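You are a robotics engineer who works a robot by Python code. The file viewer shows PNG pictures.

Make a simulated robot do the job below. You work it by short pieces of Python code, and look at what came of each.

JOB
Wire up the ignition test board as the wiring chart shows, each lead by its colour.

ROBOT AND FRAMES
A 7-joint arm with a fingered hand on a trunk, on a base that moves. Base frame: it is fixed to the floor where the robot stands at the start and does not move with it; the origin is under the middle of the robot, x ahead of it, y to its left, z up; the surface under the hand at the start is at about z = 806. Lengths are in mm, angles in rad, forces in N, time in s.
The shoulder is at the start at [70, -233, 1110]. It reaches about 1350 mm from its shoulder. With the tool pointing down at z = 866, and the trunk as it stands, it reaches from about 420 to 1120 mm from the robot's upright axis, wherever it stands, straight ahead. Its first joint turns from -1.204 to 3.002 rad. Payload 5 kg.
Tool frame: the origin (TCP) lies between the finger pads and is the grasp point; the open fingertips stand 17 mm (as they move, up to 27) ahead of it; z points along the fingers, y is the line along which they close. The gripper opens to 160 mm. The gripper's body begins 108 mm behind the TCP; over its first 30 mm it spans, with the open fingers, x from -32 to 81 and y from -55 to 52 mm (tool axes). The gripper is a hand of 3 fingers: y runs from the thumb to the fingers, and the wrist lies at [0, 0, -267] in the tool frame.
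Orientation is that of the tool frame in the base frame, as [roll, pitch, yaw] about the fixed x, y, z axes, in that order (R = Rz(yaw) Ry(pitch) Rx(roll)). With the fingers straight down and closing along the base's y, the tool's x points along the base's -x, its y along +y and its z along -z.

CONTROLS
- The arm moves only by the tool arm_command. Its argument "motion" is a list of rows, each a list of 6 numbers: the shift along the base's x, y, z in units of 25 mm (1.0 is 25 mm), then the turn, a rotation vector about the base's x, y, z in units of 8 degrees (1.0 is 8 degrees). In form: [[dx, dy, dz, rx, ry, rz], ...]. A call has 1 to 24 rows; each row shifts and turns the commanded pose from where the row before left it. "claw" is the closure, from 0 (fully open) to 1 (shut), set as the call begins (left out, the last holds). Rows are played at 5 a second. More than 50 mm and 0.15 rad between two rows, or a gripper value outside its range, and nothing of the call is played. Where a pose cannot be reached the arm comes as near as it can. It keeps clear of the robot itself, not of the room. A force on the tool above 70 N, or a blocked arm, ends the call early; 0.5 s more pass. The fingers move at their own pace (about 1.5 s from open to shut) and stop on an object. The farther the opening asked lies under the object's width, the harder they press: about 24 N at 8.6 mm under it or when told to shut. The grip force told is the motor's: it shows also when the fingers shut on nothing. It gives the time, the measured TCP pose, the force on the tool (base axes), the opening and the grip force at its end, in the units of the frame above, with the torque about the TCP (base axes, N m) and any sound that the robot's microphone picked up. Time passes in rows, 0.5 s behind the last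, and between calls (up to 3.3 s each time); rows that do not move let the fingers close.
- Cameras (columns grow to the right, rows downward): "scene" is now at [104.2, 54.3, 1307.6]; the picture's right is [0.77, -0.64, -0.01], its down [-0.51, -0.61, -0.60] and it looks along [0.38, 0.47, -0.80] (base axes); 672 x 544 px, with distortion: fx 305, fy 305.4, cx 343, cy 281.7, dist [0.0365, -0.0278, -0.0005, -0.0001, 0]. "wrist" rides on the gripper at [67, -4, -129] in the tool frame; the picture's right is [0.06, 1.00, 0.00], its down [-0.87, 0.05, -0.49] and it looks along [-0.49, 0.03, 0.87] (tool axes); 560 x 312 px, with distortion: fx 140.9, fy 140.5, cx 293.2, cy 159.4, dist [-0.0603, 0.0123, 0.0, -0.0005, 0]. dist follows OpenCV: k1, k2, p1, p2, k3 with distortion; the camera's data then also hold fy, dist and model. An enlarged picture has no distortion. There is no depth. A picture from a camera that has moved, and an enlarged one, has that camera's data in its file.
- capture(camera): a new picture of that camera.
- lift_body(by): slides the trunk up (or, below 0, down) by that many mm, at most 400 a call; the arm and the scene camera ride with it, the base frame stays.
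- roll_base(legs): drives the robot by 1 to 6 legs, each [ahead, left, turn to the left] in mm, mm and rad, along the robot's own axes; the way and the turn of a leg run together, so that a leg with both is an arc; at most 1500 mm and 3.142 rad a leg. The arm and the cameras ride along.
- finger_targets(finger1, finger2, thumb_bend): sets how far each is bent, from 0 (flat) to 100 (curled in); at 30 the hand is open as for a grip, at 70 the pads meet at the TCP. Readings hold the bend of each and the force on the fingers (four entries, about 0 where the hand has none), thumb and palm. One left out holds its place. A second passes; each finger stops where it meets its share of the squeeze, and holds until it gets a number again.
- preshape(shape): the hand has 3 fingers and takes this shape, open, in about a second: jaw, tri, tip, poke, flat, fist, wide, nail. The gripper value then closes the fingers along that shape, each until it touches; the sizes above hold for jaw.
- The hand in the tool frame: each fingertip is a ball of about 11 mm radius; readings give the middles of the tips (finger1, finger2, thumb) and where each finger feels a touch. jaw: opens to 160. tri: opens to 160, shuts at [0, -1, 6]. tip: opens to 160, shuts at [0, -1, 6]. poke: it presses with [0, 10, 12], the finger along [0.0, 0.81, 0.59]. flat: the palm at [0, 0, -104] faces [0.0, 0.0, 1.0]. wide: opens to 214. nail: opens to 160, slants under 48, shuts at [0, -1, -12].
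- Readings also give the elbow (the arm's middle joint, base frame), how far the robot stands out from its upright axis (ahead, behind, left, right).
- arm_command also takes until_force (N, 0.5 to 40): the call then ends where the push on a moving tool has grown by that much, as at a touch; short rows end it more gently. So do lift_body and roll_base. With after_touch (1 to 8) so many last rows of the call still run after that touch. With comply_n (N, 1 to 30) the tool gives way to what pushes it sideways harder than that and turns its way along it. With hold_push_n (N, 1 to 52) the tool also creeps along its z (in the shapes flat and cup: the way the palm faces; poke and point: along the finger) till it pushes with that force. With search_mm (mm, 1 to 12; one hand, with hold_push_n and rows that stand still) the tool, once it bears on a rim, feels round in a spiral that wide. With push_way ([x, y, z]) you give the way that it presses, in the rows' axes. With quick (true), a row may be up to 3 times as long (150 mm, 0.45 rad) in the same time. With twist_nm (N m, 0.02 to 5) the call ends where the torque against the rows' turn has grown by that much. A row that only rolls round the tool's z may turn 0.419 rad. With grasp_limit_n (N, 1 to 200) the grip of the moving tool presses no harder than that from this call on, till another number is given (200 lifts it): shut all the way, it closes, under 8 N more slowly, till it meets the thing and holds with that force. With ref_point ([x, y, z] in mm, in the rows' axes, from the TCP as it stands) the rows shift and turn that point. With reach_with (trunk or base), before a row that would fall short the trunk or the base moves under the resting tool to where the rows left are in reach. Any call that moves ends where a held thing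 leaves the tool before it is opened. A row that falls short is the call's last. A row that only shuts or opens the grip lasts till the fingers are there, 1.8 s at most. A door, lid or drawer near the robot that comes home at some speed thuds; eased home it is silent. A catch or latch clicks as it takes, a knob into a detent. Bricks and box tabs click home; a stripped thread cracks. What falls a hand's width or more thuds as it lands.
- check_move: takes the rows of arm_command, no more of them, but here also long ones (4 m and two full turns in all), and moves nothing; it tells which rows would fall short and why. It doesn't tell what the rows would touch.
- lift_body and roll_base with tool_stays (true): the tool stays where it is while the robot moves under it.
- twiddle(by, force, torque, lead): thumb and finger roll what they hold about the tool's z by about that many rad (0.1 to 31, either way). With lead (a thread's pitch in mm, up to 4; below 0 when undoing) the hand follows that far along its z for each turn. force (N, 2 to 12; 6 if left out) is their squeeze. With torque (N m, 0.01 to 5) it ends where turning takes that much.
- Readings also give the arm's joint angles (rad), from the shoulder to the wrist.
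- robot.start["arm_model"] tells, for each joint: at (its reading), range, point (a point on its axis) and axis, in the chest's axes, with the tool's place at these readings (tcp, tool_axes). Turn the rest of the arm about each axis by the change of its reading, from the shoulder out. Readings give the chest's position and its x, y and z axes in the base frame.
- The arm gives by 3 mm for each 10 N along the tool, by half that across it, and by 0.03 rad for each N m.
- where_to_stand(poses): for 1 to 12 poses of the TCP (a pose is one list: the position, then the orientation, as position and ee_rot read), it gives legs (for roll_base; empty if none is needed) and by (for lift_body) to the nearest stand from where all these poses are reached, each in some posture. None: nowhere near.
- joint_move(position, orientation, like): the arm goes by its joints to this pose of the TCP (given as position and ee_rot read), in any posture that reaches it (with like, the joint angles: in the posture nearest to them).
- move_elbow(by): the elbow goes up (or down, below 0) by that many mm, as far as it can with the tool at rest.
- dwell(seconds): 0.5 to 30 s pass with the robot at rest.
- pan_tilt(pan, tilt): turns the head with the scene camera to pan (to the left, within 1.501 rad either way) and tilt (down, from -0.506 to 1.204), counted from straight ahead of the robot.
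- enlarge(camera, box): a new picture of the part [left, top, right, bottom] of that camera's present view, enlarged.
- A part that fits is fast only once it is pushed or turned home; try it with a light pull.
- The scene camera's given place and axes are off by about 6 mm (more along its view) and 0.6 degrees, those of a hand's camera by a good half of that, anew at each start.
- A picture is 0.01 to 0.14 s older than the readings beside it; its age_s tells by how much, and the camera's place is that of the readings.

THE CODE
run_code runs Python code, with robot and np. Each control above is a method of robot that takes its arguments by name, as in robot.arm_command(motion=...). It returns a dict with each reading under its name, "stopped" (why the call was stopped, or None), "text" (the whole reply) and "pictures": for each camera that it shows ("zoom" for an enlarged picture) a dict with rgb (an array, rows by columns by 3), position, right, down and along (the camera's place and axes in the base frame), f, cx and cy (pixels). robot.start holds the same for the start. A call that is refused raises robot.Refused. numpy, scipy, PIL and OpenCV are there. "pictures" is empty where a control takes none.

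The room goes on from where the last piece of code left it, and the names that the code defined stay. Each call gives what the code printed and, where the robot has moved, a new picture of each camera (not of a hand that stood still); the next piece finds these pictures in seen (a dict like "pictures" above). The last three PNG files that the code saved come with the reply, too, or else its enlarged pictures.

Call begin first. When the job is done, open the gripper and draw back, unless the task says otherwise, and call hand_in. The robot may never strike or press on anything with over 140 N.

Request:
begin()

```text
The code runs in /workdir/runs/start0.
time: 0.0
position: [629.6, -282.1, 973.4]
ee_rot: [3.14, -0.001, -3.141]
force: [0.2, 0.2, 0.2]
wrist_torque: [-0.01, 0.02, 0.02]
width: 159.9
grasp_force: 0.2
shape: jaw
bend: [30.0, 30.0, 30.0]
finger forces: [0.1, 0.0, 0.0, 0.0, 0.0, 0.1]
fingertips: [[15.7, 90.7, 6.7], [-14.5, 89.5, 7.1], [-0.1, -91.3, 5.0]]
joint angles: [2.279, 0.853, -1.984, 2.117, -1.461, 0.452, 1.194]
elbow: [381.2, -631.3, 1357.0]
trunk travel left (down, up): [-500.0, 440.0]
robot x, y, heading: [-3.9, 1.1, -0.001]
stands out: [690.0, 280.0, 280.0, 731.0]
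chest position: [4.7, -4.4, 1108.6]
chest axes: [[1.0, 0.0, -0.0037], [0.0, 1.0, 0.0044], [0.0037, -0.0044, 1.0]]
head pan, tilt: [0.881, 0.923]
at 0 s; pictures: scene, wrist
```

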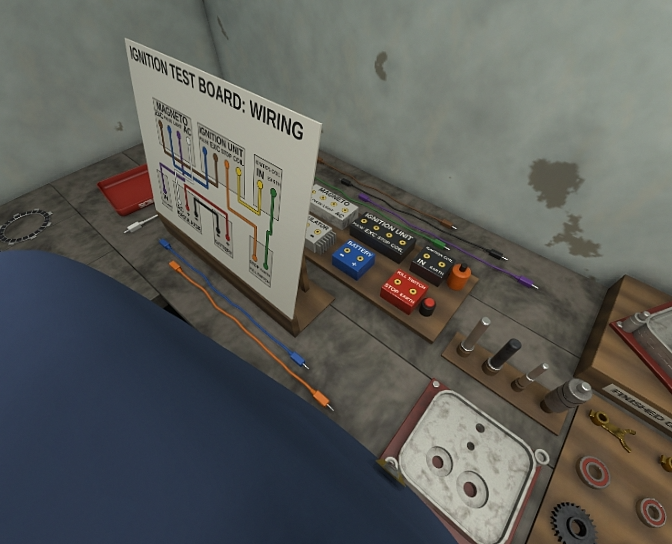

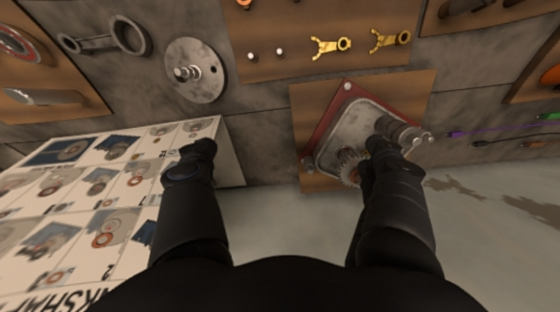

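```python
from PIL import Image
print(robot.start.keys())
print(robot.start['arm_model'])
for k,v in robot.start['pictures'].items(): print(k,{a:b for a,b in v.items() if a!='rgb'})
def save(p,n): Image.fromarray(np.asarray(p['rgb']).astype('uint8')).save(n)
r=robot.enlarge(camera='scene',box=[120,30,340,330]); save(r['pictures']['zoom'],'a.png')
r=robot.enlarge(camera='scene',box=[290,140,550,350]); save(r['pictures']['zoom'],'b.png')
print({a:b for a,b in r['pictures']['zoom'].items() if a!='rgb'}, r['pictures']['zoom']['rgb'].shape)
```

```text
dict_keys(['stopped', 'text', 'time', 'position', 'ee_rot', 'force', 'wrist_torque', 'width', 'grasp_force', 'shape', 'bend', 'finger forces', 'fingertips', 'joint angles', 'elbow', 'trunk travel left (down, up)', 'robot x, y, heading', 'stands out', 'chest position', 'chest axes', 'head pan, tilt', 'pictures', 'arm_model'])
{'at': [2.27992, 0.85277, -1.98531, 2.11778, -1.46119, 0.45256, 1.19363], 'range': [[-1.15192, 2.96706], [-0.40143, 2.56563], [-2.56563, 2.56563], [0.03491, 2.51327], [-1.46608, 1.46608], [-2.00713, 2.00713], [-3.00197, 3.00197]], 'point': [[65.9, -140.4, 1.4], [65.9, -228.3, 1.8], [149.8, -354.9, 74.8], [375.0, -627.5, 250.6], [581.0, -255.7, 223.7], [619.8, -271.6, 139.3], [620.1, -272.0, 84.3]], 'axis': [[0.0, -1.0, 0.0044], [0.6539, -0.0033, -0.7566], [0.4977, -0.7512, 0.4335], [-0.369, 0.2689, 0.8897], [0.8334, -0.328, 0.4448], [0.3686, 0.9296, -0.0051], [0.006, -0.0079, -1.0]], 'slides': [False, False, False, False, False, False, False], 'tcp': [621.4, -273.7, -127.4], 'tool_axes': [[-1.0, 0.0003, -0.006], [0.0003, 1.0, -0.0079], [0.006, -0.0079, -1.0]]}
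scene {'position': array([ 104.2,   54.3, 1307.6]), 'right': array([ 0.7716, -0.636 , -0.0056]), 'down': array([-0.5094, -0.6127, -0.6043]), 'along': array([ 0.3809,  0.4691, -0.7967]), 'f': 305.0, 'cx': 343.0, 'cy': 281.7, 'fy': 305.4, 'dist': array([ 0.0365, -0.0278, -0.0005, -0.0001,  0.    ]), 'model': 'radial', 'age_s': 0.03}
wrist {'position': array([ 562.7, -287. , 1105.3]), 'right': array([-0.0631,  0.998 ,  0.0022]), 'down': array([0.8696, 0.0539, 0.4908]), 'along': array([ 0.4897,  0.0329, -0.8713]), 'f': 140.9, 'cx': 293.2, 'cy': 159.4, 'fy': 140.5, 'dist': array([-0.0603,  0.0123,  0.    , -0.0005,  0.    ]), 'model': 'radial', 'age_s': 0.021}
{'position': array([ 104.2,   54.3, 1307.6]), 'right': array([ 0.7716, -0.636 , -0.0056]), 'down': array([-0.5094, -0.6127, -0.6043]), 'along': array([ 0.3809,  0.4691, -0.7967]), 'f': 795.4, 'cx': 137.9, 'cy': 366.2, 'age_s': 0.03} (544, 672, 3)
at 0 s; pictures: a.png, b.png
```

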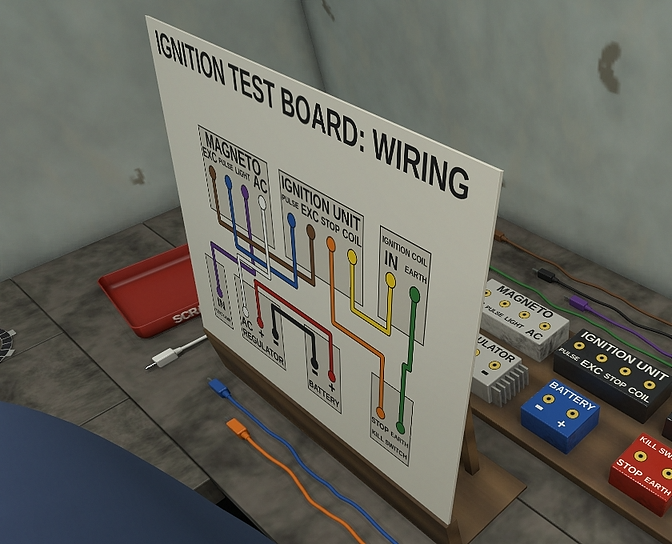

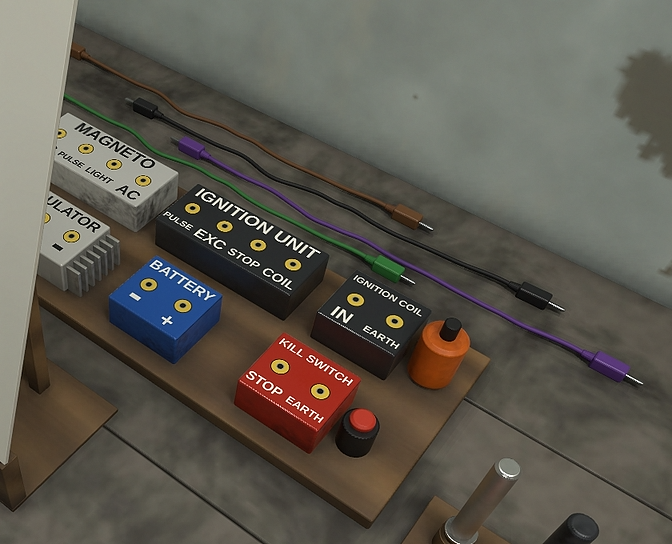

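```python
r=robot.enlarge(camera='scene',box=[145,90,255,200]); save(r['pictures']['zoom'],'a.png')
r=robot.enlarge(camera='scene',box=[150,155,250,265]); save(r['pictures']['zoom'],'b.png')
r=robot.enlarge(camera='scene',box=[190,140,310,300]); save(r['pictures']['zoom'],'c.png')
```

```text
at 0 s; pictures: a.png, b.png, c.png
```

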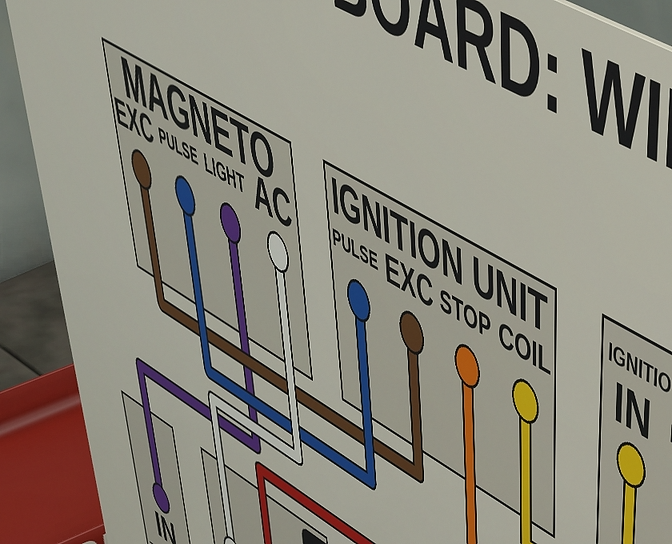

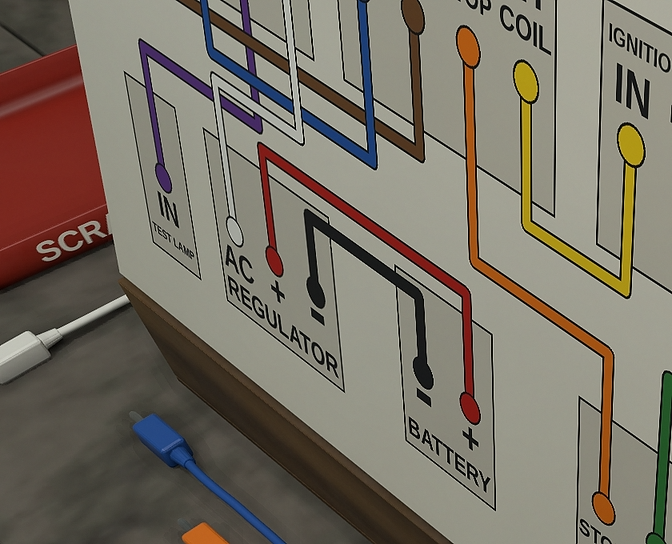

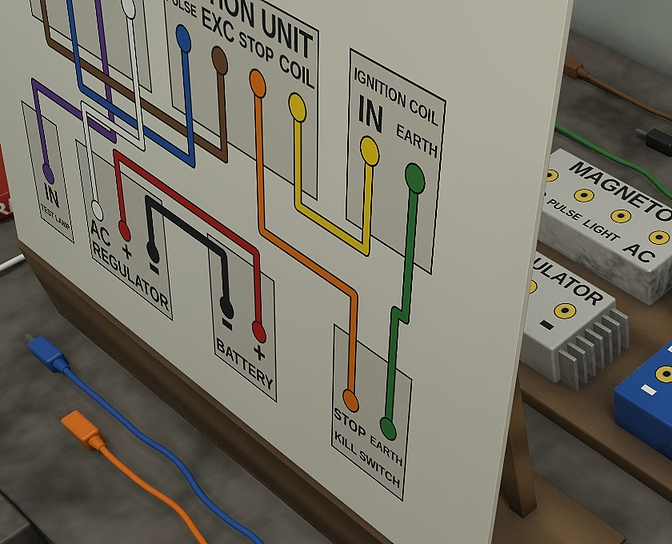

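```python
r=robot.pan_tilt(pan=1.3,tilt=0.8); print(r['text']); save(r['pictures']['scene'],'a.png')
r=robot.pan_tilt(pan=0.0,tilt=0.8); save(r['pictures']['scene'],'b.png')
r=robot.pan_tilt(pan=-1.0,tilt=0.8); save(r['pictures']['scene'],'c.png')
r=robot.pan_tilt(pan=0.7,tilt=0.7)
```

```text
time: 1.3
position: [629.3, -282.2, 973.5]
ee_rot: [3.14, -0.001, -3.141]
force: [-0.3, -0.3, 0.8]
wrist_torque: [0.03, -0.03, -0.03]
width: 159.9
grasp_force: 0.1
shape: jaw
bend: [30.0, 30.0, 30.0]
finger forces: [0.1, 0.0, 0.0, 0.1, 0.0, 0.0]
fingertips: [[15.7, 90.7, 6.7], [-14.5, 89.5, 7.1], [-0.1, -91.3, 5.0]]
joint angles: [2.279, 0.853, -1.984, 2.117, -1.461, 0.454, 1.192]
elbow: [379.7, -632.7, 1354.6]
trunk travel left (down, up): [-500.0, 440.0]
robot x, y, heading: [-3.9, 1.1, -0.001]
stands out: [690.0, 280.0, 280.0, 732.0]
chest position: [4.7, -4.4, 1108.6]
chest axes: [[1.0, 0.0, -0.0037], [0.0, 1.0, 0.0044], [0.0037, -0.0044, 1.0]]
head pan, tilt: [1.3, 0.799]
Traceback (most recent call last):
  File "code3", line 2, in <module>
    r=robot.pan_tilt(pan=1.3,tilt=0.8); print(r['text']); save(r['pictures']['scene'],'a.png')
                                                               ~~~~~~~~~~~~~^^^^^^^^^
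KeyError: 'scene'
at 1 s; pictures: scene, wrist
```

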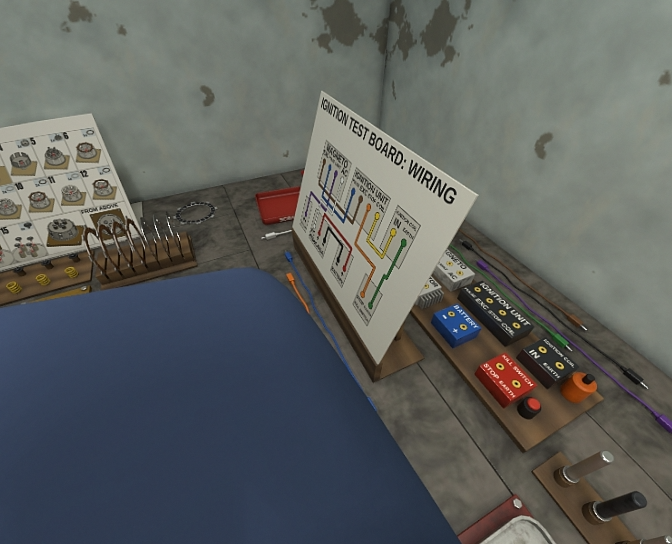

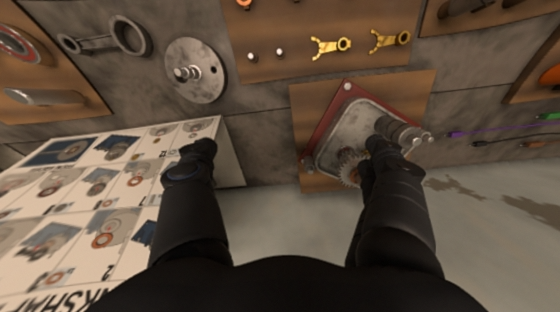

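```python
def cap(c='scene'): return robot.capture(camera=c)['pictures'][c]
def info(p): return {a:(np.round(b,4).tolist() if isinstance(b,np.ndarray) else b) for a,b in p.items() if a!='rgb'}
robot.pan_tilt(pan=0.0,tilt=0.8); p=cap(); save(p,'a.png'); print(info(p))
robot.pan_tilt(pan=-1.0,tilt=0.8); p=cap(); save(p,'b.png'); print(info(p))
robot.pan_tilt(pan=1.5,tilt=0.3); p=cap(); save(p,'c.png'); print(info(p))
robot.pan_tilt(pan=0.3,tilt=1.2)
```

```text
{'position': [139.6, -5.6, 1317.3], 'right': [0.0024, -1.0, -0.0044], 'down': [-0.7191, 0.0014, -0.6949], 'along': [0.6949, 0.0048, -0.7191], 'f': 305.0, 'cx': 343.0, 'cy': 281.7, 'fy': 305.4, 'dist': [0.0365, -0.0278, -0.0005, -0.0001, 0.0], 'model': 'radial', 'age_s': 0.044}
{'position': [100.6, -77.2, 1317.1], 'right': [-0.8418, -0.5398, 0.0007], 'down': [-0.3894, 0.6063, -0.6934], 'along': [0.3739, -0.584, -0.7205], 'f': 305.0, 'cx': 343.0, 'cy': 281.7, 'fy': 305.4, 'dist': [0.0365, -0.0278, -0.0005, -0.0001, 0.0], 'model': 'radial', 'age_s': 0.046}
{'position': [62.0, 92.7, 1364.8], 'right': [0.9975, -0.071, -0.004], 'down': [-0.0245, -0.2908, -0.9565], 'along': [0.0668, 0.9541, -0.2918], 'f': 305.0, 'cx': 343.0, 'cy': 281.7, 'fy': 305.4, 'dist': [0.0365, -0.0278, -0.0005, -0.0001, 0.0], 'model': 'radial', 'age_s': 0.047}
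at 9 s; pictures: scene, wrist, a.png, b.png, c.png
```

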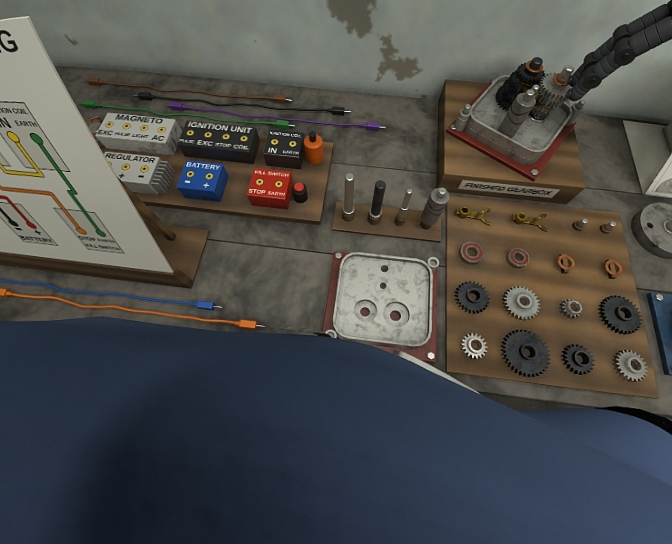

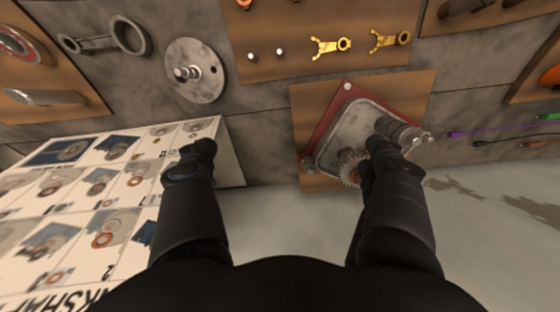

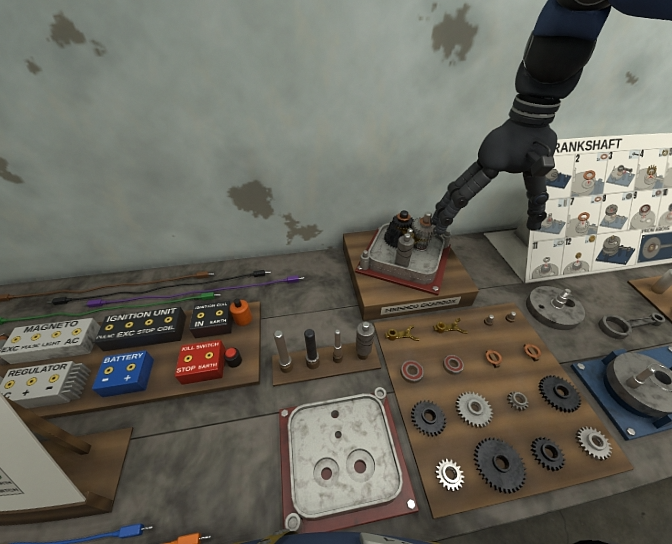

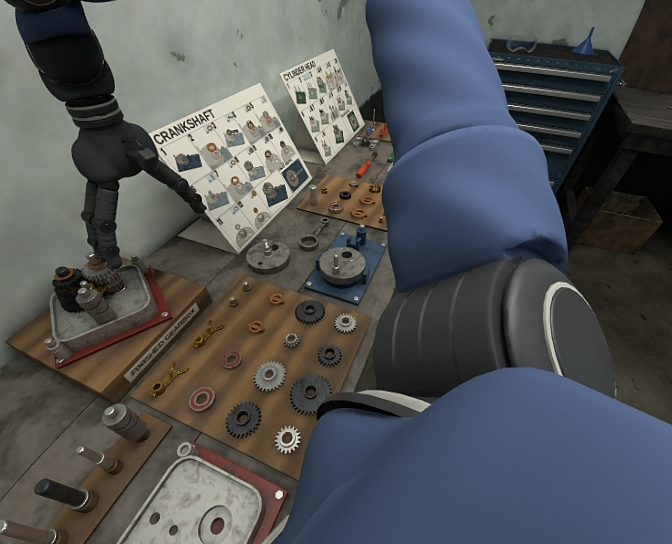

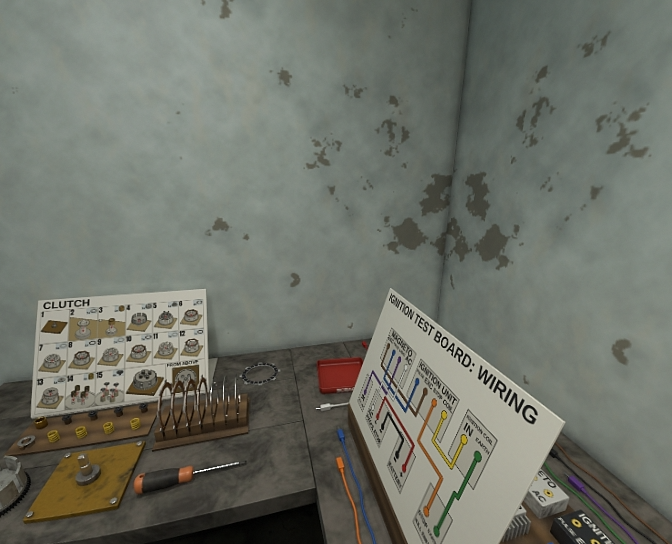

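```python
import cv2
from scipy.spatial.transform import Rotation as Rot
np.set_printoptions(precision=1,suppress=True,linewidth=160)
def Kd(p):
    K=np.array([[p['f'],0,p['cx']],[0,p.get('fy',p['f']),p['cy']],[0,0,1.]])
    d=np.array(p['dist'],float) if 'dist' in p else np.zeros(5)
    return K,d
def Rc(p): return np.array([p['right'],p['down'],p['along']],float)
def ray(p,uv):
    K,d=Kd(p)
    n=cv2.undistortPointsIter(np.array([[uv]],float),K,d,None,None,(3,100,1e-9))[0,0]
    v=Rc(p).T@np.array([n[0],n[1],1.]); return v/np.linalg.norm(v)
def hit(p,uv,z):
    v=ray(p,uv); o=np.array(p['position'],float); return o+v*(z-o[2])/v[2]
def proj(p,X):
    K,d=Kd(p); X=np.atleast_2d(np.array(X,float))
    c=(X-np.array(p['position']))@Rc(p).T
    uv=cv2.projectPoints(c,np.zeros(3),np.zeros(3),K,d)[0][:,0]
    return uv if len(uv)>1 else uv[0]
def tri(*obs):
    A=np.zeros((3,3));b=np.zeros(3)
    for p,uv in obs:
        v=ray(p,uv);M=np.eye(3)-np.outer(v,v);A+=M;b+=M@np.array(p['position'])
    X=np.linalg.solve(A,b)
    res=[float(np.linalg.norm(np.cross(X-np.array(p['position']),ray(p,uv)))) for p,uv in obs]
    return X,np.round(res,1)
def zoom(box,c='scene'): return robot.enlarge(camera=c,box=[int(round(b)) for b in box])['pictures']['zoom']
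robot.pan_tilt(pan=0.8,tilt=0.9)
P0=cap()
r=robot.lift_body(by=400); print(r['text'])
robot.pan_tilt(pan=0.9,tilt=1.0)
P1=cap(); print(info(P1)); save(P0,'a.png')
```

```text
time: 16.1
position: [629.3, -283.3, 1374.6]
ee_rot: [3.14, -0.003, -3.141]
force: [-0.4, 1.3, 0.7]
wrist_torque: [-0.01, -0.01, 0.0]
width: 159.9
grasp_force: 0.1
shape: jaw
bend: [30.0, 30.0, 30.0]
finger forces: [0.0, 0.0, 0.0, 0.1, 0.0, 0.1]
fingertips: [[15.7, 90.7, 6.7], [-14.6, 89.7, 6.0], [-0.1, -91.3, 5.0]]
joint angles: [2.279, 0.852, -1.983, 2.121, -1.461, 0.454, 1.197]
elbow: [381.2, -635.5, 1754.1]
trunk travel left (down, up): [-900.0, 40.0]
robot x, y, heading: [-3.9, 1.1, -0.001]
stands out: [690.0, 280.0, 280.0, 733.0]
chest position: [5.2, -6.5, 1507.6]
chest axes: [[1.0, 0.0, -0.0037], [0.0, 1.0, 0.0045], [0.0037, -0.0045, 1.0]]
head pan, tilt: [0.799, 0.902]
{'position': [101.7, 49.6, 1701.3], 'right': [0.7833, -0.6216, -0.0057], 'down': [-0.5245, -0.656, -0.5427], 'along': [0.3336, 0.4281, -0.8399], 'f': 305.0, 'cx': 343.0, 'cy': 281.7, 'fy': 305.4, 'dist': [0.0365, -0.0278, -0.0005, -0.0001, 0.0], 'model': 'radial', 'age_s': 0.021}
at 17 s; pictures: scene, wrist, a.png
```

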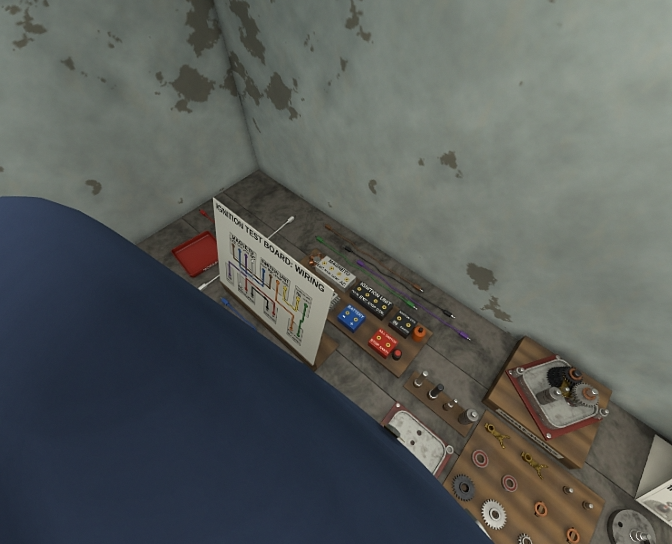

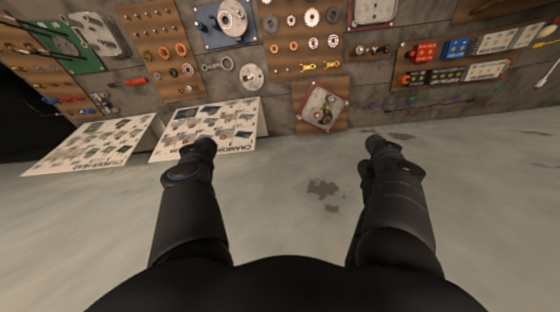

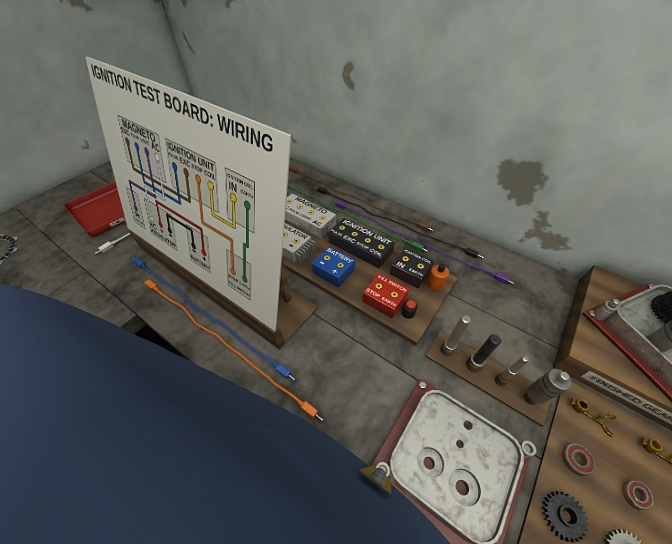

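```python
Z1a=zoom([170,180,350,330]); save(Z1a,'a.png')
Z1b=zoom([295,215,480,375]); save(Z1b,'b.png')
S0=robot.start['pictures']['scene']
for n,a,b in [('chart TL',(85,57),(213,198)),('chart TR',(291,135),(335,291)),('chart BR',(276,331),(314,366)),('board FR corner',(417,340),(399,377)),('board far R',(458,278),(433,332)),('purple R tip',(515,283),(471,339))]:
    print(n,tri((P0,a),(P1,b)))
```

```text
chart TL (array([ 217. ,  737.7, 1155.1]), array([0.6, 0.6]))
chart TR (array([ 293.6,  321.7, 1151.1]), array([1.2, 1.2]))
chart BR (array([200.4, 307.9, 866. ]), array([1.7, 1.7]))
board FR corner (array([371.9, 143.3, 833.2]), array([1.3, 1.3]))
board far R (array([559. , 177.7, 812.2]), array([3.5, 3.5]))
purple R tip (array([633.5,  90. , 809.4]), array([3.5, 3.5]))
at 17 s; pictures: a.png, b.png
```

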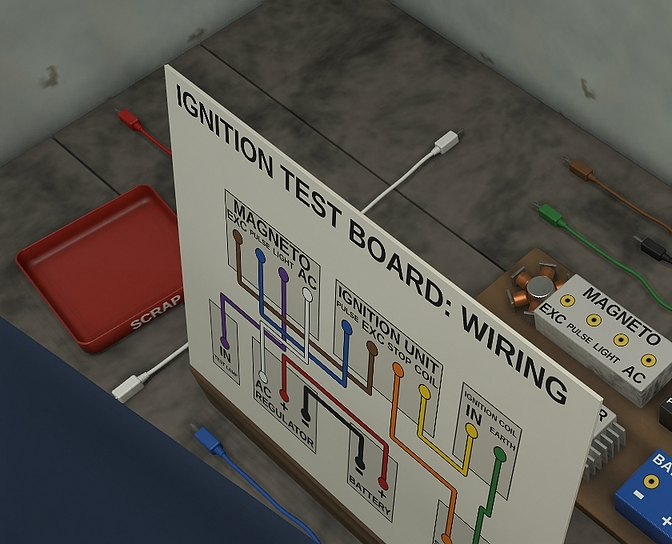

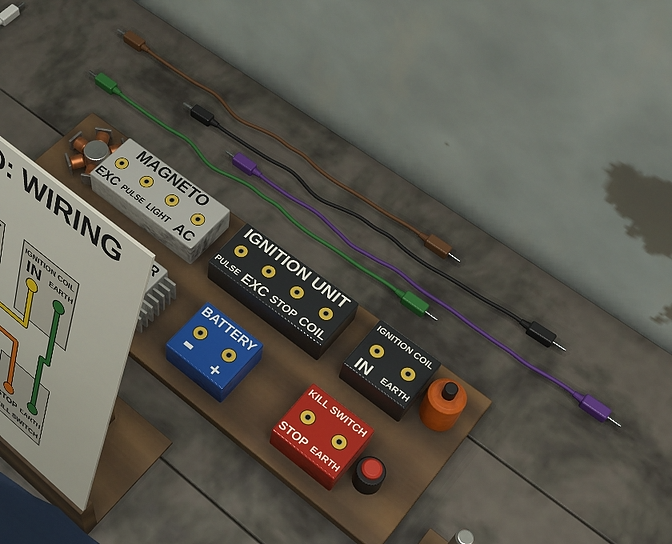

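```python
for n,a in [('orangeL',(151,285)),('orangeR',(309,410)),('blueL',(138,262)),('blueR',(281,371)),('white near',(103,248)),('bench inner corner',(148,323)),('bench edge',(183,355)),('bench edge L',(125,329)),('chart foot FR',(283,344)),('chart foot BR',(319,301)),('gearcase',(421,384))]:
    print(n,hit(P0,a,810))
for n,a in [('red',(128,118)),('whitefar',(446,141)),('whitenear',(128,387)),('brownL',(581,170)),('greenL',(551,213)),('blackL',(648,246)),('blueL',(207,438)),('scrap',(18,258)),('scrap',(150,186)),('scrap',(88,350)),('wall',(0,168)),('wall',(290,0)),('wall',(390,0)),('wall',(672,195))]:
    print(n,hit(Z1a,a,810))
for n,a in [('brownR',(438,246)),('greenR',(415,303)),('blackR',(541,334)),('purpleR',(596,407)),('purpleL',(243,162)),('wall',(672,367)),('wall',(150,10))]:
    print(n,hit(Z1b,a,812))
robot.pan_tilt(pan=0.0,tilt=1.0); p=cap(); save(p,'a.png')
robot.pan_tilt(pan=1.5,tilt=0.7); p=cap(); save(p,'b.png')
```

```text
orangeL [ 94.9 606.6 810. ]
orangeR [167.5 190.5 810. ]
blueL [101.3 689.1 810. ]
blueR [174.2 271.7 810. ]
white near [ 61.8 787.4 810. ]
bench inner corner [ 53.2 521.5 810. ]
bench edge [ 69.9 414.9 810. ]
bench edge L [ 17.6 538.4 810. ]
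chart foot FR [206.9 309.5 810. ]
chart foot BR [315.  334.7 810. ]
gearcase [325.6  93.3 810. ]
red [ 219.  1121.2  810. ]
whitefar [478.2 867.8 810. ]
whitenear [ 67.1 787.6 810. ]
brownL [568.4 740.3 810. ]
greenL [507.3 711.4 810. ]
blackL [559. 613. 810.]
blueL [100.4 690.2 810. ]
scrap [  45.3 1004.3  810. ]
scrap [ 194. 1011.  810.]
scrap [ 54.8 851.5 810. ]
wall [  77.9 1137.5  810. ]
wall [ 459.2 1185.3  810. ]
wall [ 554.3 1108.7  810. ]
wall [622.3 651.2 810. ]
brownR [638.7 326.6 812. ]
greenR [574.2 294.9 812. ]
blackR [643.7 196.4 812. ]
purpleR [625.9 115.5 812. ]
purpleL [553.4 528.7 812. ]
wall [712.7  97.4 812. ]
wall [611.1 766.4 812. ]
at 21 s; pictures: scene, wrist, a.png, b.png
```

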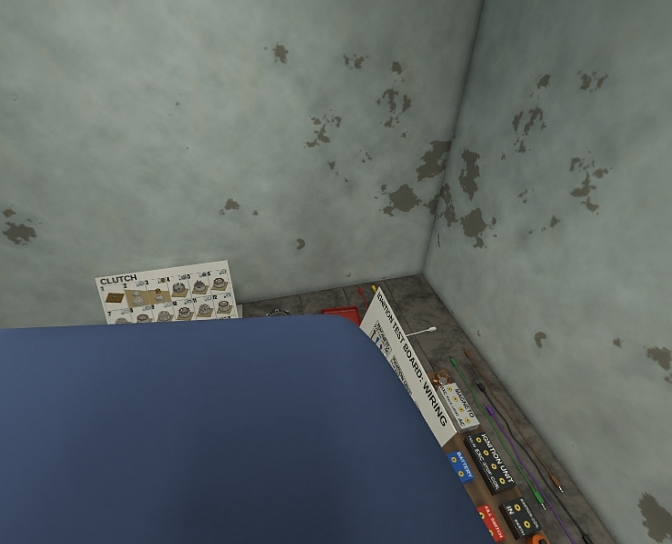

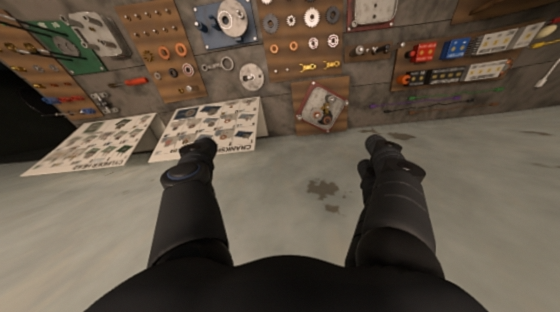

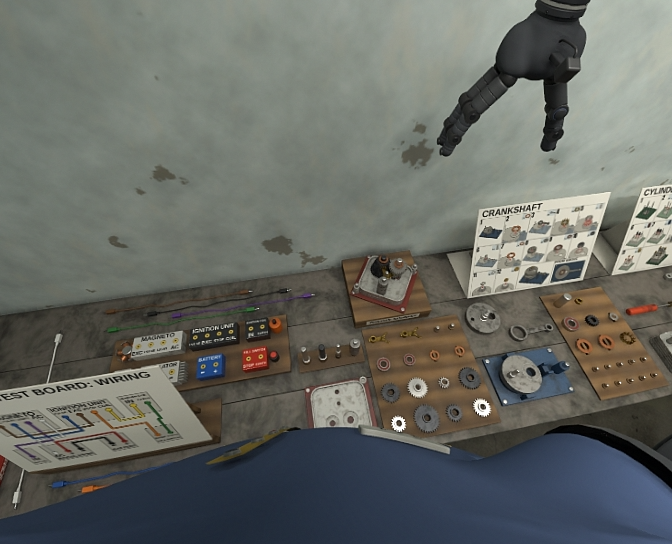

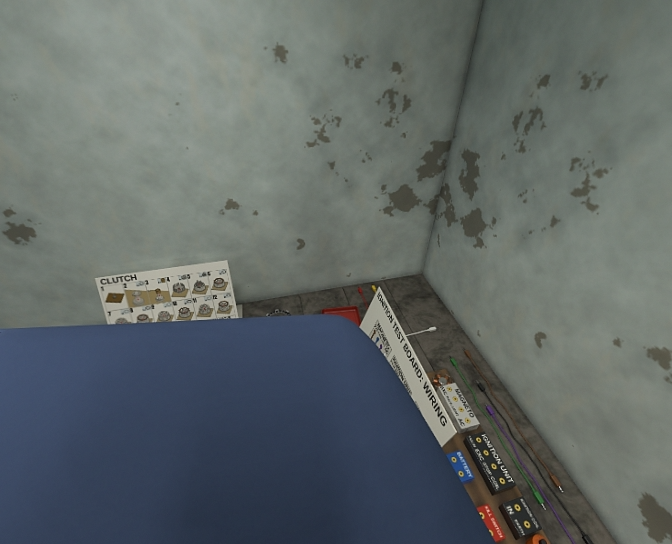

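```python
AM=robot.start['arm_model']
Q0=np.array(AM['at']); QR=np.array(AM['range']); PT=np.array(AM['point']); AX=np.array(AM['axis']); AX/=np.linalg.norm(AX,axis=1)[:,None]
TCP0=np.array(AM['tcp']); RT0=np.array(AM['tool_axes']).T
def rv(v):
    th=np.linalg.norm(v)
    if th<1e-12: return np.eye(3)
    k=v/th; K=np.array([[0,-k[2],k[1]],[k[2],0,-k[0]],[-k[1],k[0],0]])
    return np.eye(3)+np.sin(th)*K+(1-np.cos(th))*K@K
def fk(q,cp,cR):
    R=np.eye(3);t=np.zeros(3);pts=[];axs=[]
    for i in range(7):
        pts.append(R@PT[i]+t); axs.append(R@AX[i])
        Ri=rv(AX[i]*(q[i]-Q0[i])); ti=PT[i]-Ri@PT[i]
        t=R@ti+t; R=R@Ri
    pts=np.array(pts)@cR.T+cp; axs=np.array(axs)@cR.T
    return cR@(R@TCP0+t)+cp, cR@R@RT0, pts, axs
def st():
    global S
    S=robot.dwell(seconds=0.5); return S
def chest(s): return np.array(s['chest position']),np.array(s['chest axes']).T
def Rof(s): return Rot.from_euler('xyz',s['ee_rot']).as_matrix()
s=st()
p,R,pts,axs=fk(s['joint angles'],*chest(s)); print(p,s['position']); print(np.round(R-Rof(s),3).tolist()); print(pts, s['elbow'])
print(np.linalg.norm(pts[3]-pts[1]),np.linalg.norm(pts[5]-pts[3]),np.linalg.norm(p-pts[5]))
r=robot.preshape(shape='nail'); print(r['text'])
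```

```text
[ 623.9 -278.5 1376.6] [628.9, -281.8, 1374.0]
[[-0.0, 0.001, -0.001], [0.001, 0.0, -0.006], [0.001, -0.006, -0.0]]
[[  71.1 -146.8 1508.2]
 [  71.1 -234.7 1508.2]
 [ 155.4 -361.6 1580.3]
 [ 381.6 -634.7 1754.1]
 [ 585.8 -261.9 1727.9]
 [ 624.3 -277.4 1643.3]
 [ 624.2 -277.6 1588.3]] [381.2, -635.5, 1754.1]
562.8637713273579 445.9109524851002 266.7175928108514
time: 22.1
position: [628.9, -281.8, 1374.1]
ee_rot: [3.14, -0.001, -3.141]
force: [-0.1, 0.0, 0.0]
wrist_torque: [0.0, -0.05, 0.03]
width: 159.9
grasp_force: 0.1
shape: nail
bend: [30.0, 30.0, 30.0]
finger forces: [0.0, 0.0, 0.0, 0.0, 0.1, 0.1]
fingertips: [[15.7, 90.7, 6.7], [-14.6, 89.7, 6.0], [-0.1, -91.3, 5.0]]
joint angles: [2.279, 0.852, -1.983, 2.121, -1.463, 0.456, 1.197]
elbow: [381.2, -635.5, 1754.1]
trunk travel left (down, up): [-900.0, 40.0]
robot x, y, heading: [-3.9, 1.1, -0.001]
stands out: [690.0, 280.0, 280.0, 733.0]
chest position: [5.2, -6.4, 1507.7]
chest axes: [[1.0, 0.0, -0.0037], [0.0, 1.0, 0.0045], [0.0037, -0.0045, 1.0]]
head pan, tilt: [1.499, 0.702]
at 22 s; pictures: scene, wrist
```

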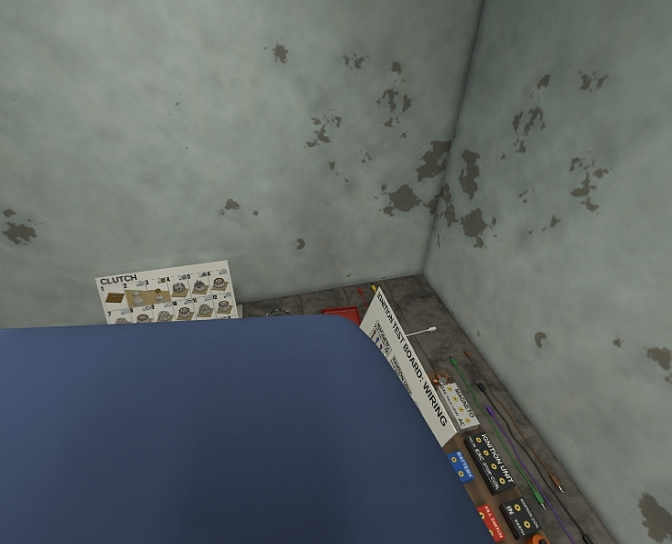

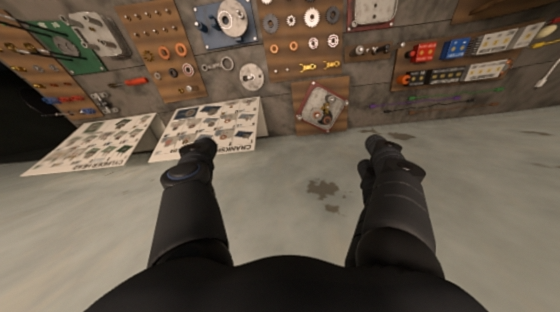

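```python
Z6=[0]*6
def claw(c,n=1,**k):
    global S
    S=robot.arm_command(motion=[Z6]*n,claw=float(c),**k); return S
robot.pan_tilt(pan=-0.45,tilt=0.5)
ims=[]
for c in [0.5,0.7,0.8,0.9,1.0]:
    s=claw(c,3); print(c,s['width'],s['bend'],s['fingertips'],s['grasp_force'])
    if c in(0.8,1.0):
        p=cap(); uv=proj(p,np.array(s['position'])+[0,0,70]); z=zoom([uv[0]-70,uv[1]-57,uv[0]+70,uv[1]+57]); ims.append(z['rgb'])
        w=zoom([190,60,400,230],'wrist'); W=w
Image.fromarray(np.hstack(ims)).save('a.png'); save(W,'b.png')
```

```text
0.5 80.0 [50.0, 50.0, 50.0] [[14.4, 50.5, 6.1], [-15.5, 49.9, 6.2], [0.0, -51.8, 4.8]] 0.0
0.7 48.3 [62.0, 62.0, 46.0] [[15.0, 34.1, -12.3], [-15.3, 34.7, -12.0], [-0.2, -35.5, -13.3]] 0.1
0.8 31.2 [68.0, 68.0, 53.0] [[14.8, 26.7, -12.2], [-15.2, 26.6, -11.4], [-0.4, -28.2, -13.2]] 0.0
0.9 16.2 [71.0, 71.0, 57.0] [[14.4, 18.0, -11.4], [-14.9, 18.6, -11.9], [-0.1, -21.3, -12.5]] 0.0
1.0 0.0 [77.0, 77.0, 85.0] [[14.9, 4.6, -12.7], [-15.0, 3.5, -12.7], [-0.5, -7.2, -15.0]] 24.4
at 34 s; pictures: scene, wrist, a.png, b.png
```

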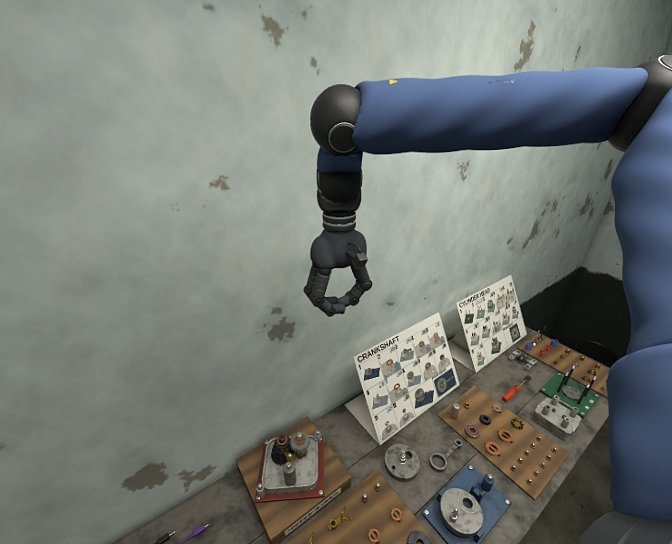

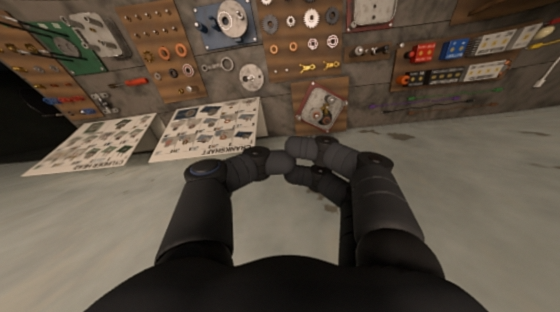

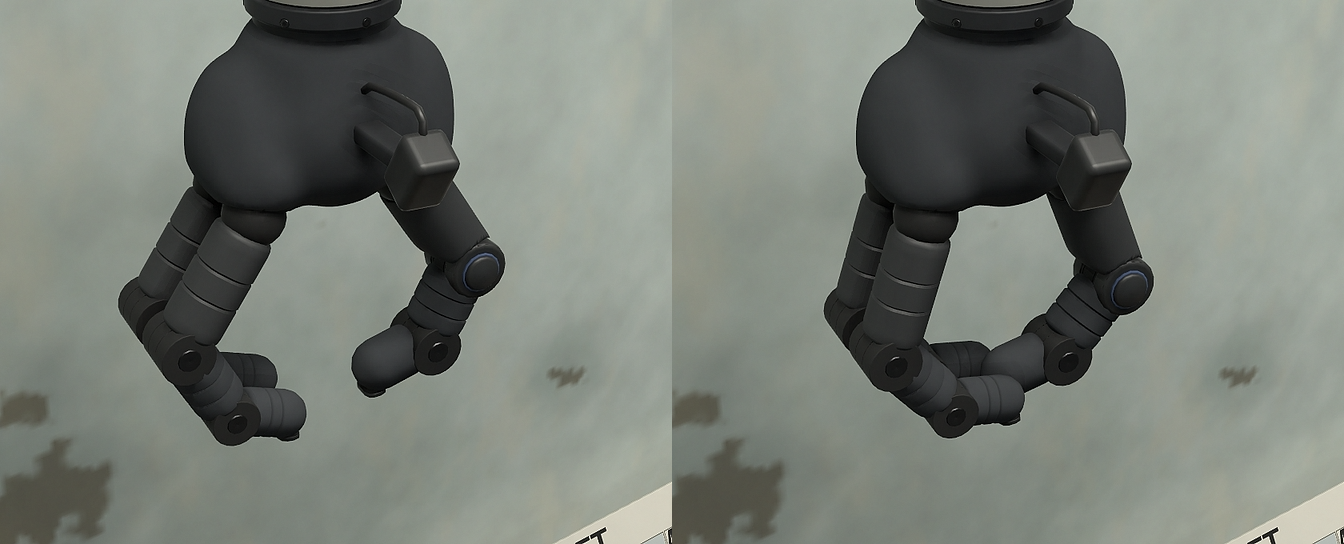

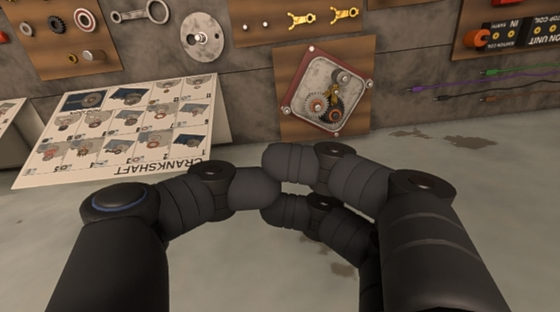

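```python
ims=[]
for sh in ['tip','tri','jaw']:
    robot.preshape(shape=sh)
    for c in [0.7,0.8,0.9,1.0]:
        s=claw(c,3); print(sh,c,s['width'],s['bend'],s['fingertips'],s['grasp_force'])
        if c in(0.9,):
            p=cap(); uv=proj(p,np.array(s['position'])+[0,0,70]); z=zoom([uv[0]-50,uv[1]-40,uv[0]+50,uv[1]+50]); ims.append(z['rgb'])
Image.fromarray(np.hstack(ims)).save('a.png')
```

```text
tip 0.7 46.7 [58.0, 58.0, 58.0] [[14.9, 34.0, 5.8], [-14.9, 34.6, 6.1], [0.0, -36.1, 4.5]] 0.0
tip 0.8 30.7 [62.0, 62.0, 62.0] [[14.6, 26.2, 7.1], [-14.7, 26.0, 6.9], [-0.2, -27.5, 5.0]] 0.0
tip 0.9 16.9 [66.0, 66.0, 66.0] [[14.7, 18.8, 5.6], [-15.6, 19.1, 5.4], [0.8, -21.0, 5.2]] 0.2
tip 1.0 0.0 [72.0, 72.0, 70.0] [[15.6, 6.0, 5.1], [-14.8, 6.1, 4.8], [-0.1, -3.1, 2.4]] 24.3
tri 0.7 48.2 [59.0, 59.0, 58.0] [[14.8, 34.4, 5.9], [-15.4, 33.4, 6.4], [0.1, -35.3, 5.5]] 0.1
tri 0.8 32.3 [62.0, 62.0, 62.0] [[15.0, 26.1, 6.5], [-14.8, 26.4, 6.1], [0.4, -27.1, 4.1]] 0.1
tri 0.9 16.0 [67.0, 67.0, 66.0] [[15.0, 16.7, 5.6], [-15.0, 17.8, 6.3], [-0.1, -19.1, 3.4]] 0.2
tri 1.0 0.0 [73.0, 73.0, 72.0] [[14.3, 3.2, 4.7], [-15.0, 3.1, 5.2], [-0.4, -5.1, 3.1]] 23.8
jaw 0.7 48.0 [58.0, 58.0, 58.0] [[15.1, 35.4, 5.9], [-15.2, 34.7, 6.0], [0.4, -35.8, 4.3]] 0.1
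jaw 0.8 33.6 [62.0, 62.0, 62.0] [[14.9, 26.0, 5.7], [-14.5, 25.9, 5.9], [0.2, -28.1, 3.8]] 0.1
jaw 0.9 16.6 [66.0, 66.0, 66.0] [[14.8, 18.0, 6.6], [-14.4, 18.8, 5.5], [0.8, -20.6, 5.1]] 0.0
jaw 1.0 0.1 [72.0, 72.0, 70.0] [[15.2, 6.2, 4.5], [-15.2, 5.7, 5.0], [-0.1, -3.5, 1.8]] 23.9
at 61 s; pictures: scene, wrist
```

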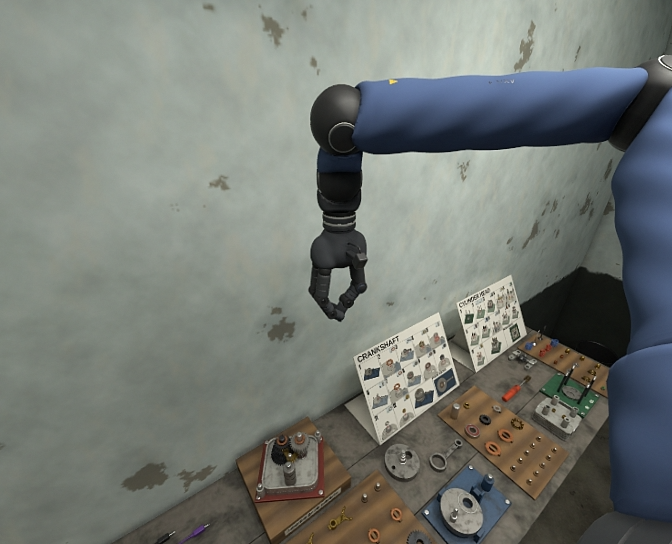

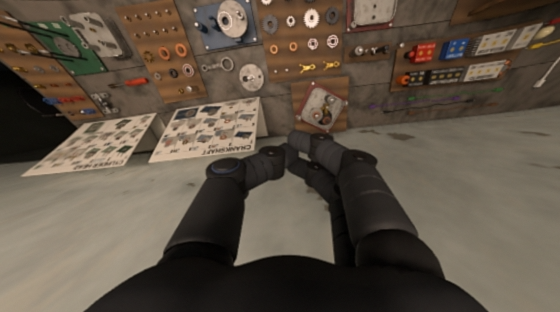

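View /workdir/runs/start0/a.png

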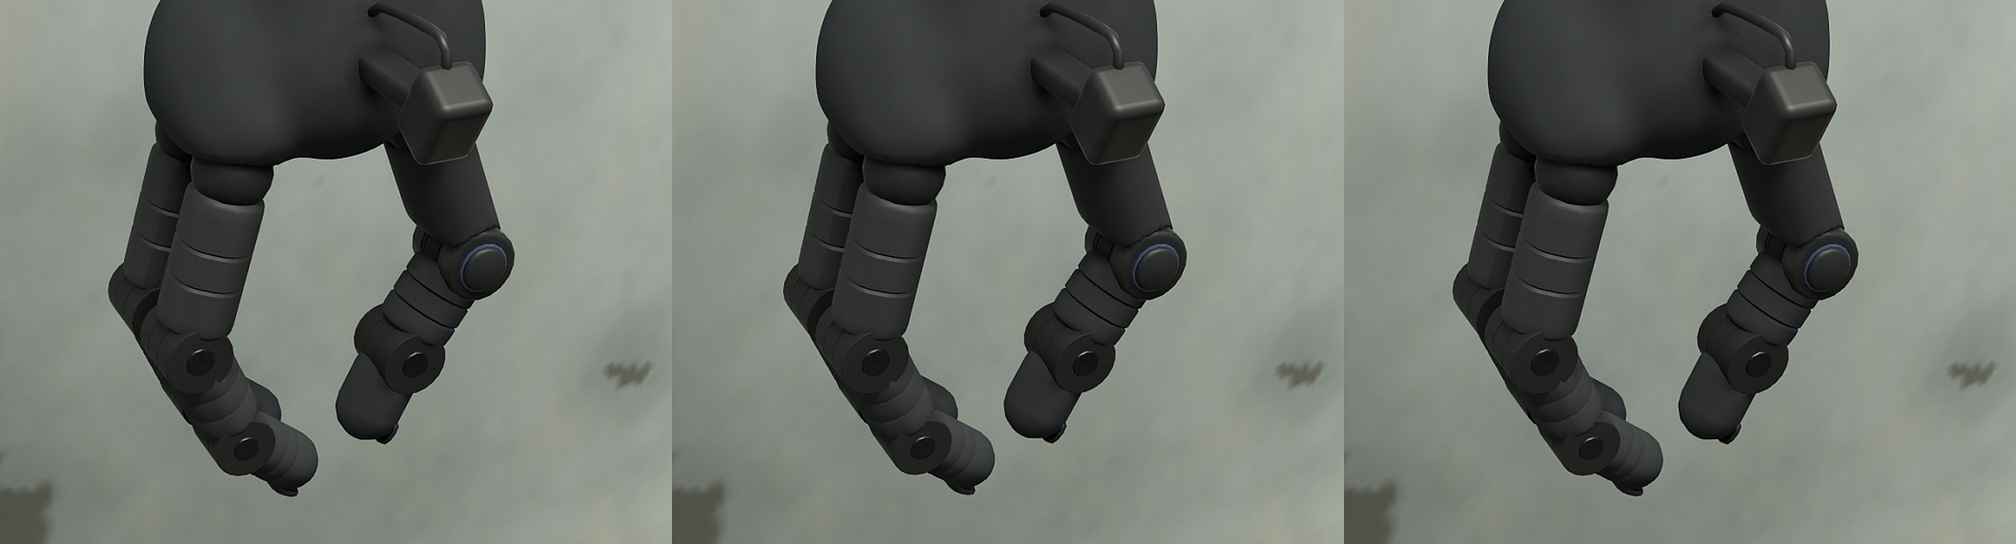

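```python
TH=np.radians(8.6)
def setframe(th):
    global TH,RB,U,V
    TH=th; RB=rv(np.array([0,0,th])); U=RB[:,0]; V=RB[:,1]
setframe(TH); UP=np.array([0,0,1.])
def B(X): return np.array(X,float)@RB      # base->bench
def Wd(X): return np.array(X,float)@RB.T    # bench->base
WALL_U=715; WALL_V=1105
CH=dict(b=np.array([243.,830]),t=np.array([333.,1158]),v0=270,v1=702)
def d_chart(X):
    X=np.atleast_2d(X); a,b=CH['b'],CH['t']; uz=X[:,[0,2]]
    t=np.clip(((uz-a)@(b-a))/((b-a)@(b-a)),0,1); d=np.linalg.norm(uz-(a+t[:,None]*(b-a)),axis=1)
    dv=np.maximum(0,np.maximum(CH['v0']-X[:,1],X[:,1]-CH['v1'])); return np.hypot(d,dv)-4
def d_box(X,lo,hi):
    return np.linalg.norm(np.maximum(0,np.maximum(np.array(lo)-X,X-np.array(hi))),axis=1)
BOXES={'plinth':([520,-350,800],[720,-90,980]),'shafts':([420,-110,800],[490,60,915]),'crank':([560,-1300,800],[720,-470,1090]),'clutch':([-480,960,800],[-20,1110,1100])}
def spheres(q,cp,cR):
    p,R,pts,axs=fk(q,cp,cR); L=[];r=[];nm=[]
    for t in np.linspace(0.3,1,8): L.append(pts[1]+t*(pts[3]-pts[1])); r.append(65); nm.append('upper')
    for t in np.linspace(0.1,1,10): L.append(pts[3]+t*(pts[5]-pts[3])); r.append(60 if t<0.6 else 52); nm.append('fore')
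    for x,y,z,rr in [(0,0,-220,42),(0,0,-180,42),(0,-20,-135,38),(0,20,-135,38),(67,-4,-129,20)]:
        L.append(p+R@np.array([x,y,z])); r.append(rr); nm.append('hand')
    return B(np.array(L)),np.array(r),nm
def clear(q,cp,cR,full=False):
    X,r,nm=spheres(q,cp,cR)
    D={'wall':WALL_U-X[:,0]-r,'lwall':WALL_V-X[:,1]-r,'chart':d_chart(X)-r,'top':X[:,2]-810-r}
    for k,(lo,hi) in BOXES.items(): D[k]=d_box(X,lo,hi)-r
    o={k:(round(float(v.min())),nm[int(v.argmin())]) for k,v in D.items()}
    if full: return {k:v for k,v in o.items() if v[0]<120}
    return min(v[0] for v in o.values())
def rep(s=None):
    s=s or S
    print('t',s['time'],'uvz',B(s['position']),'F',B(s['force']),'w',s['width'],'g',s['grasp_force'],'stop',s['stopped'],'q',s['joint angles'],'elb',B(s['elbow']),clear(s['joint angles'],*chest(s),True))
def rows_to(p0,R0,p1,R1,step=25,astep=0.12):
    dp=p1-p0; w=Rot.from_matrix(R1@R0.T).as_rotvec()
    n=max(1,int(np.ceil(np.linalg.norm(dp)/step-1e-6)),int(np.ceil(np.linalg.norm(w)/astep-1e-6)))
    return [list(dp/n/25)+list(w/n/np.radians(8))]*n
def cur(): return np.array(S['position'],float),Rof(S)
def Rtool(z,y):   # bench-frame directions of tool z and y -> base rotation matrix
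    z=np.array(z,float);z/=np.linalg.norm(z);y=np.array(y,float);y-=z*(y@z);y/=np.linalg.norm(y)
    return RB@np.array([np.cross(y,z),y,z]).T
def go(uvz,R=None,step=25,astep=0.12,chunk=24,minclear=5,**k):
    global S
    p0,R0=cur(); rows=rows_to(p0,R0,Wd(uvz),R0 if R is None else R,step,astep)
    for i in range(0,len(rows),chunk):
        S=robot.arm_command(motion=[[float(x) for x in r] for r in rows[i:i+chunk]],**k)
        if S['stopped']: print('STOPPED',S['stopped']); break
        if i+chunk<len(rows) and clear(S['joint angles'],*chest(S))<minclear: print('LOW CLEARANCE'); break
    return S
robot.preshape(shape='jaw'); claw(0); st(); rep()
Rv=Rtool([-0.3,0,-1],[0,1,0])
p0,R0=cur(); rows=rows_to(p0,R0,Wd([480,250,1330]),Rv,50,0.15)
print(robot.check_move(motion=rows)['text'])
```

```text
t 63.0 uvz [ 577.6 -372.4 1375.6] F [ 0.9 -0.1  0. ] w 159.8 g 0.1 stop None q [2.281, 0.852, -1.979, 2.124, -1.463, 0.459, 1.201] elb [ 280.4 -681.9 1756.2] {'wall': (89, 'fore')}
every row is in reach
fingertips at the last pose, as now bent (base frame): [[408.0, 406.0, 1328.0], [436.0, 410.0, 1319.0], [450.0, 228.0, 1325.0]]
at 63 s; pictures: scene, wrist
```

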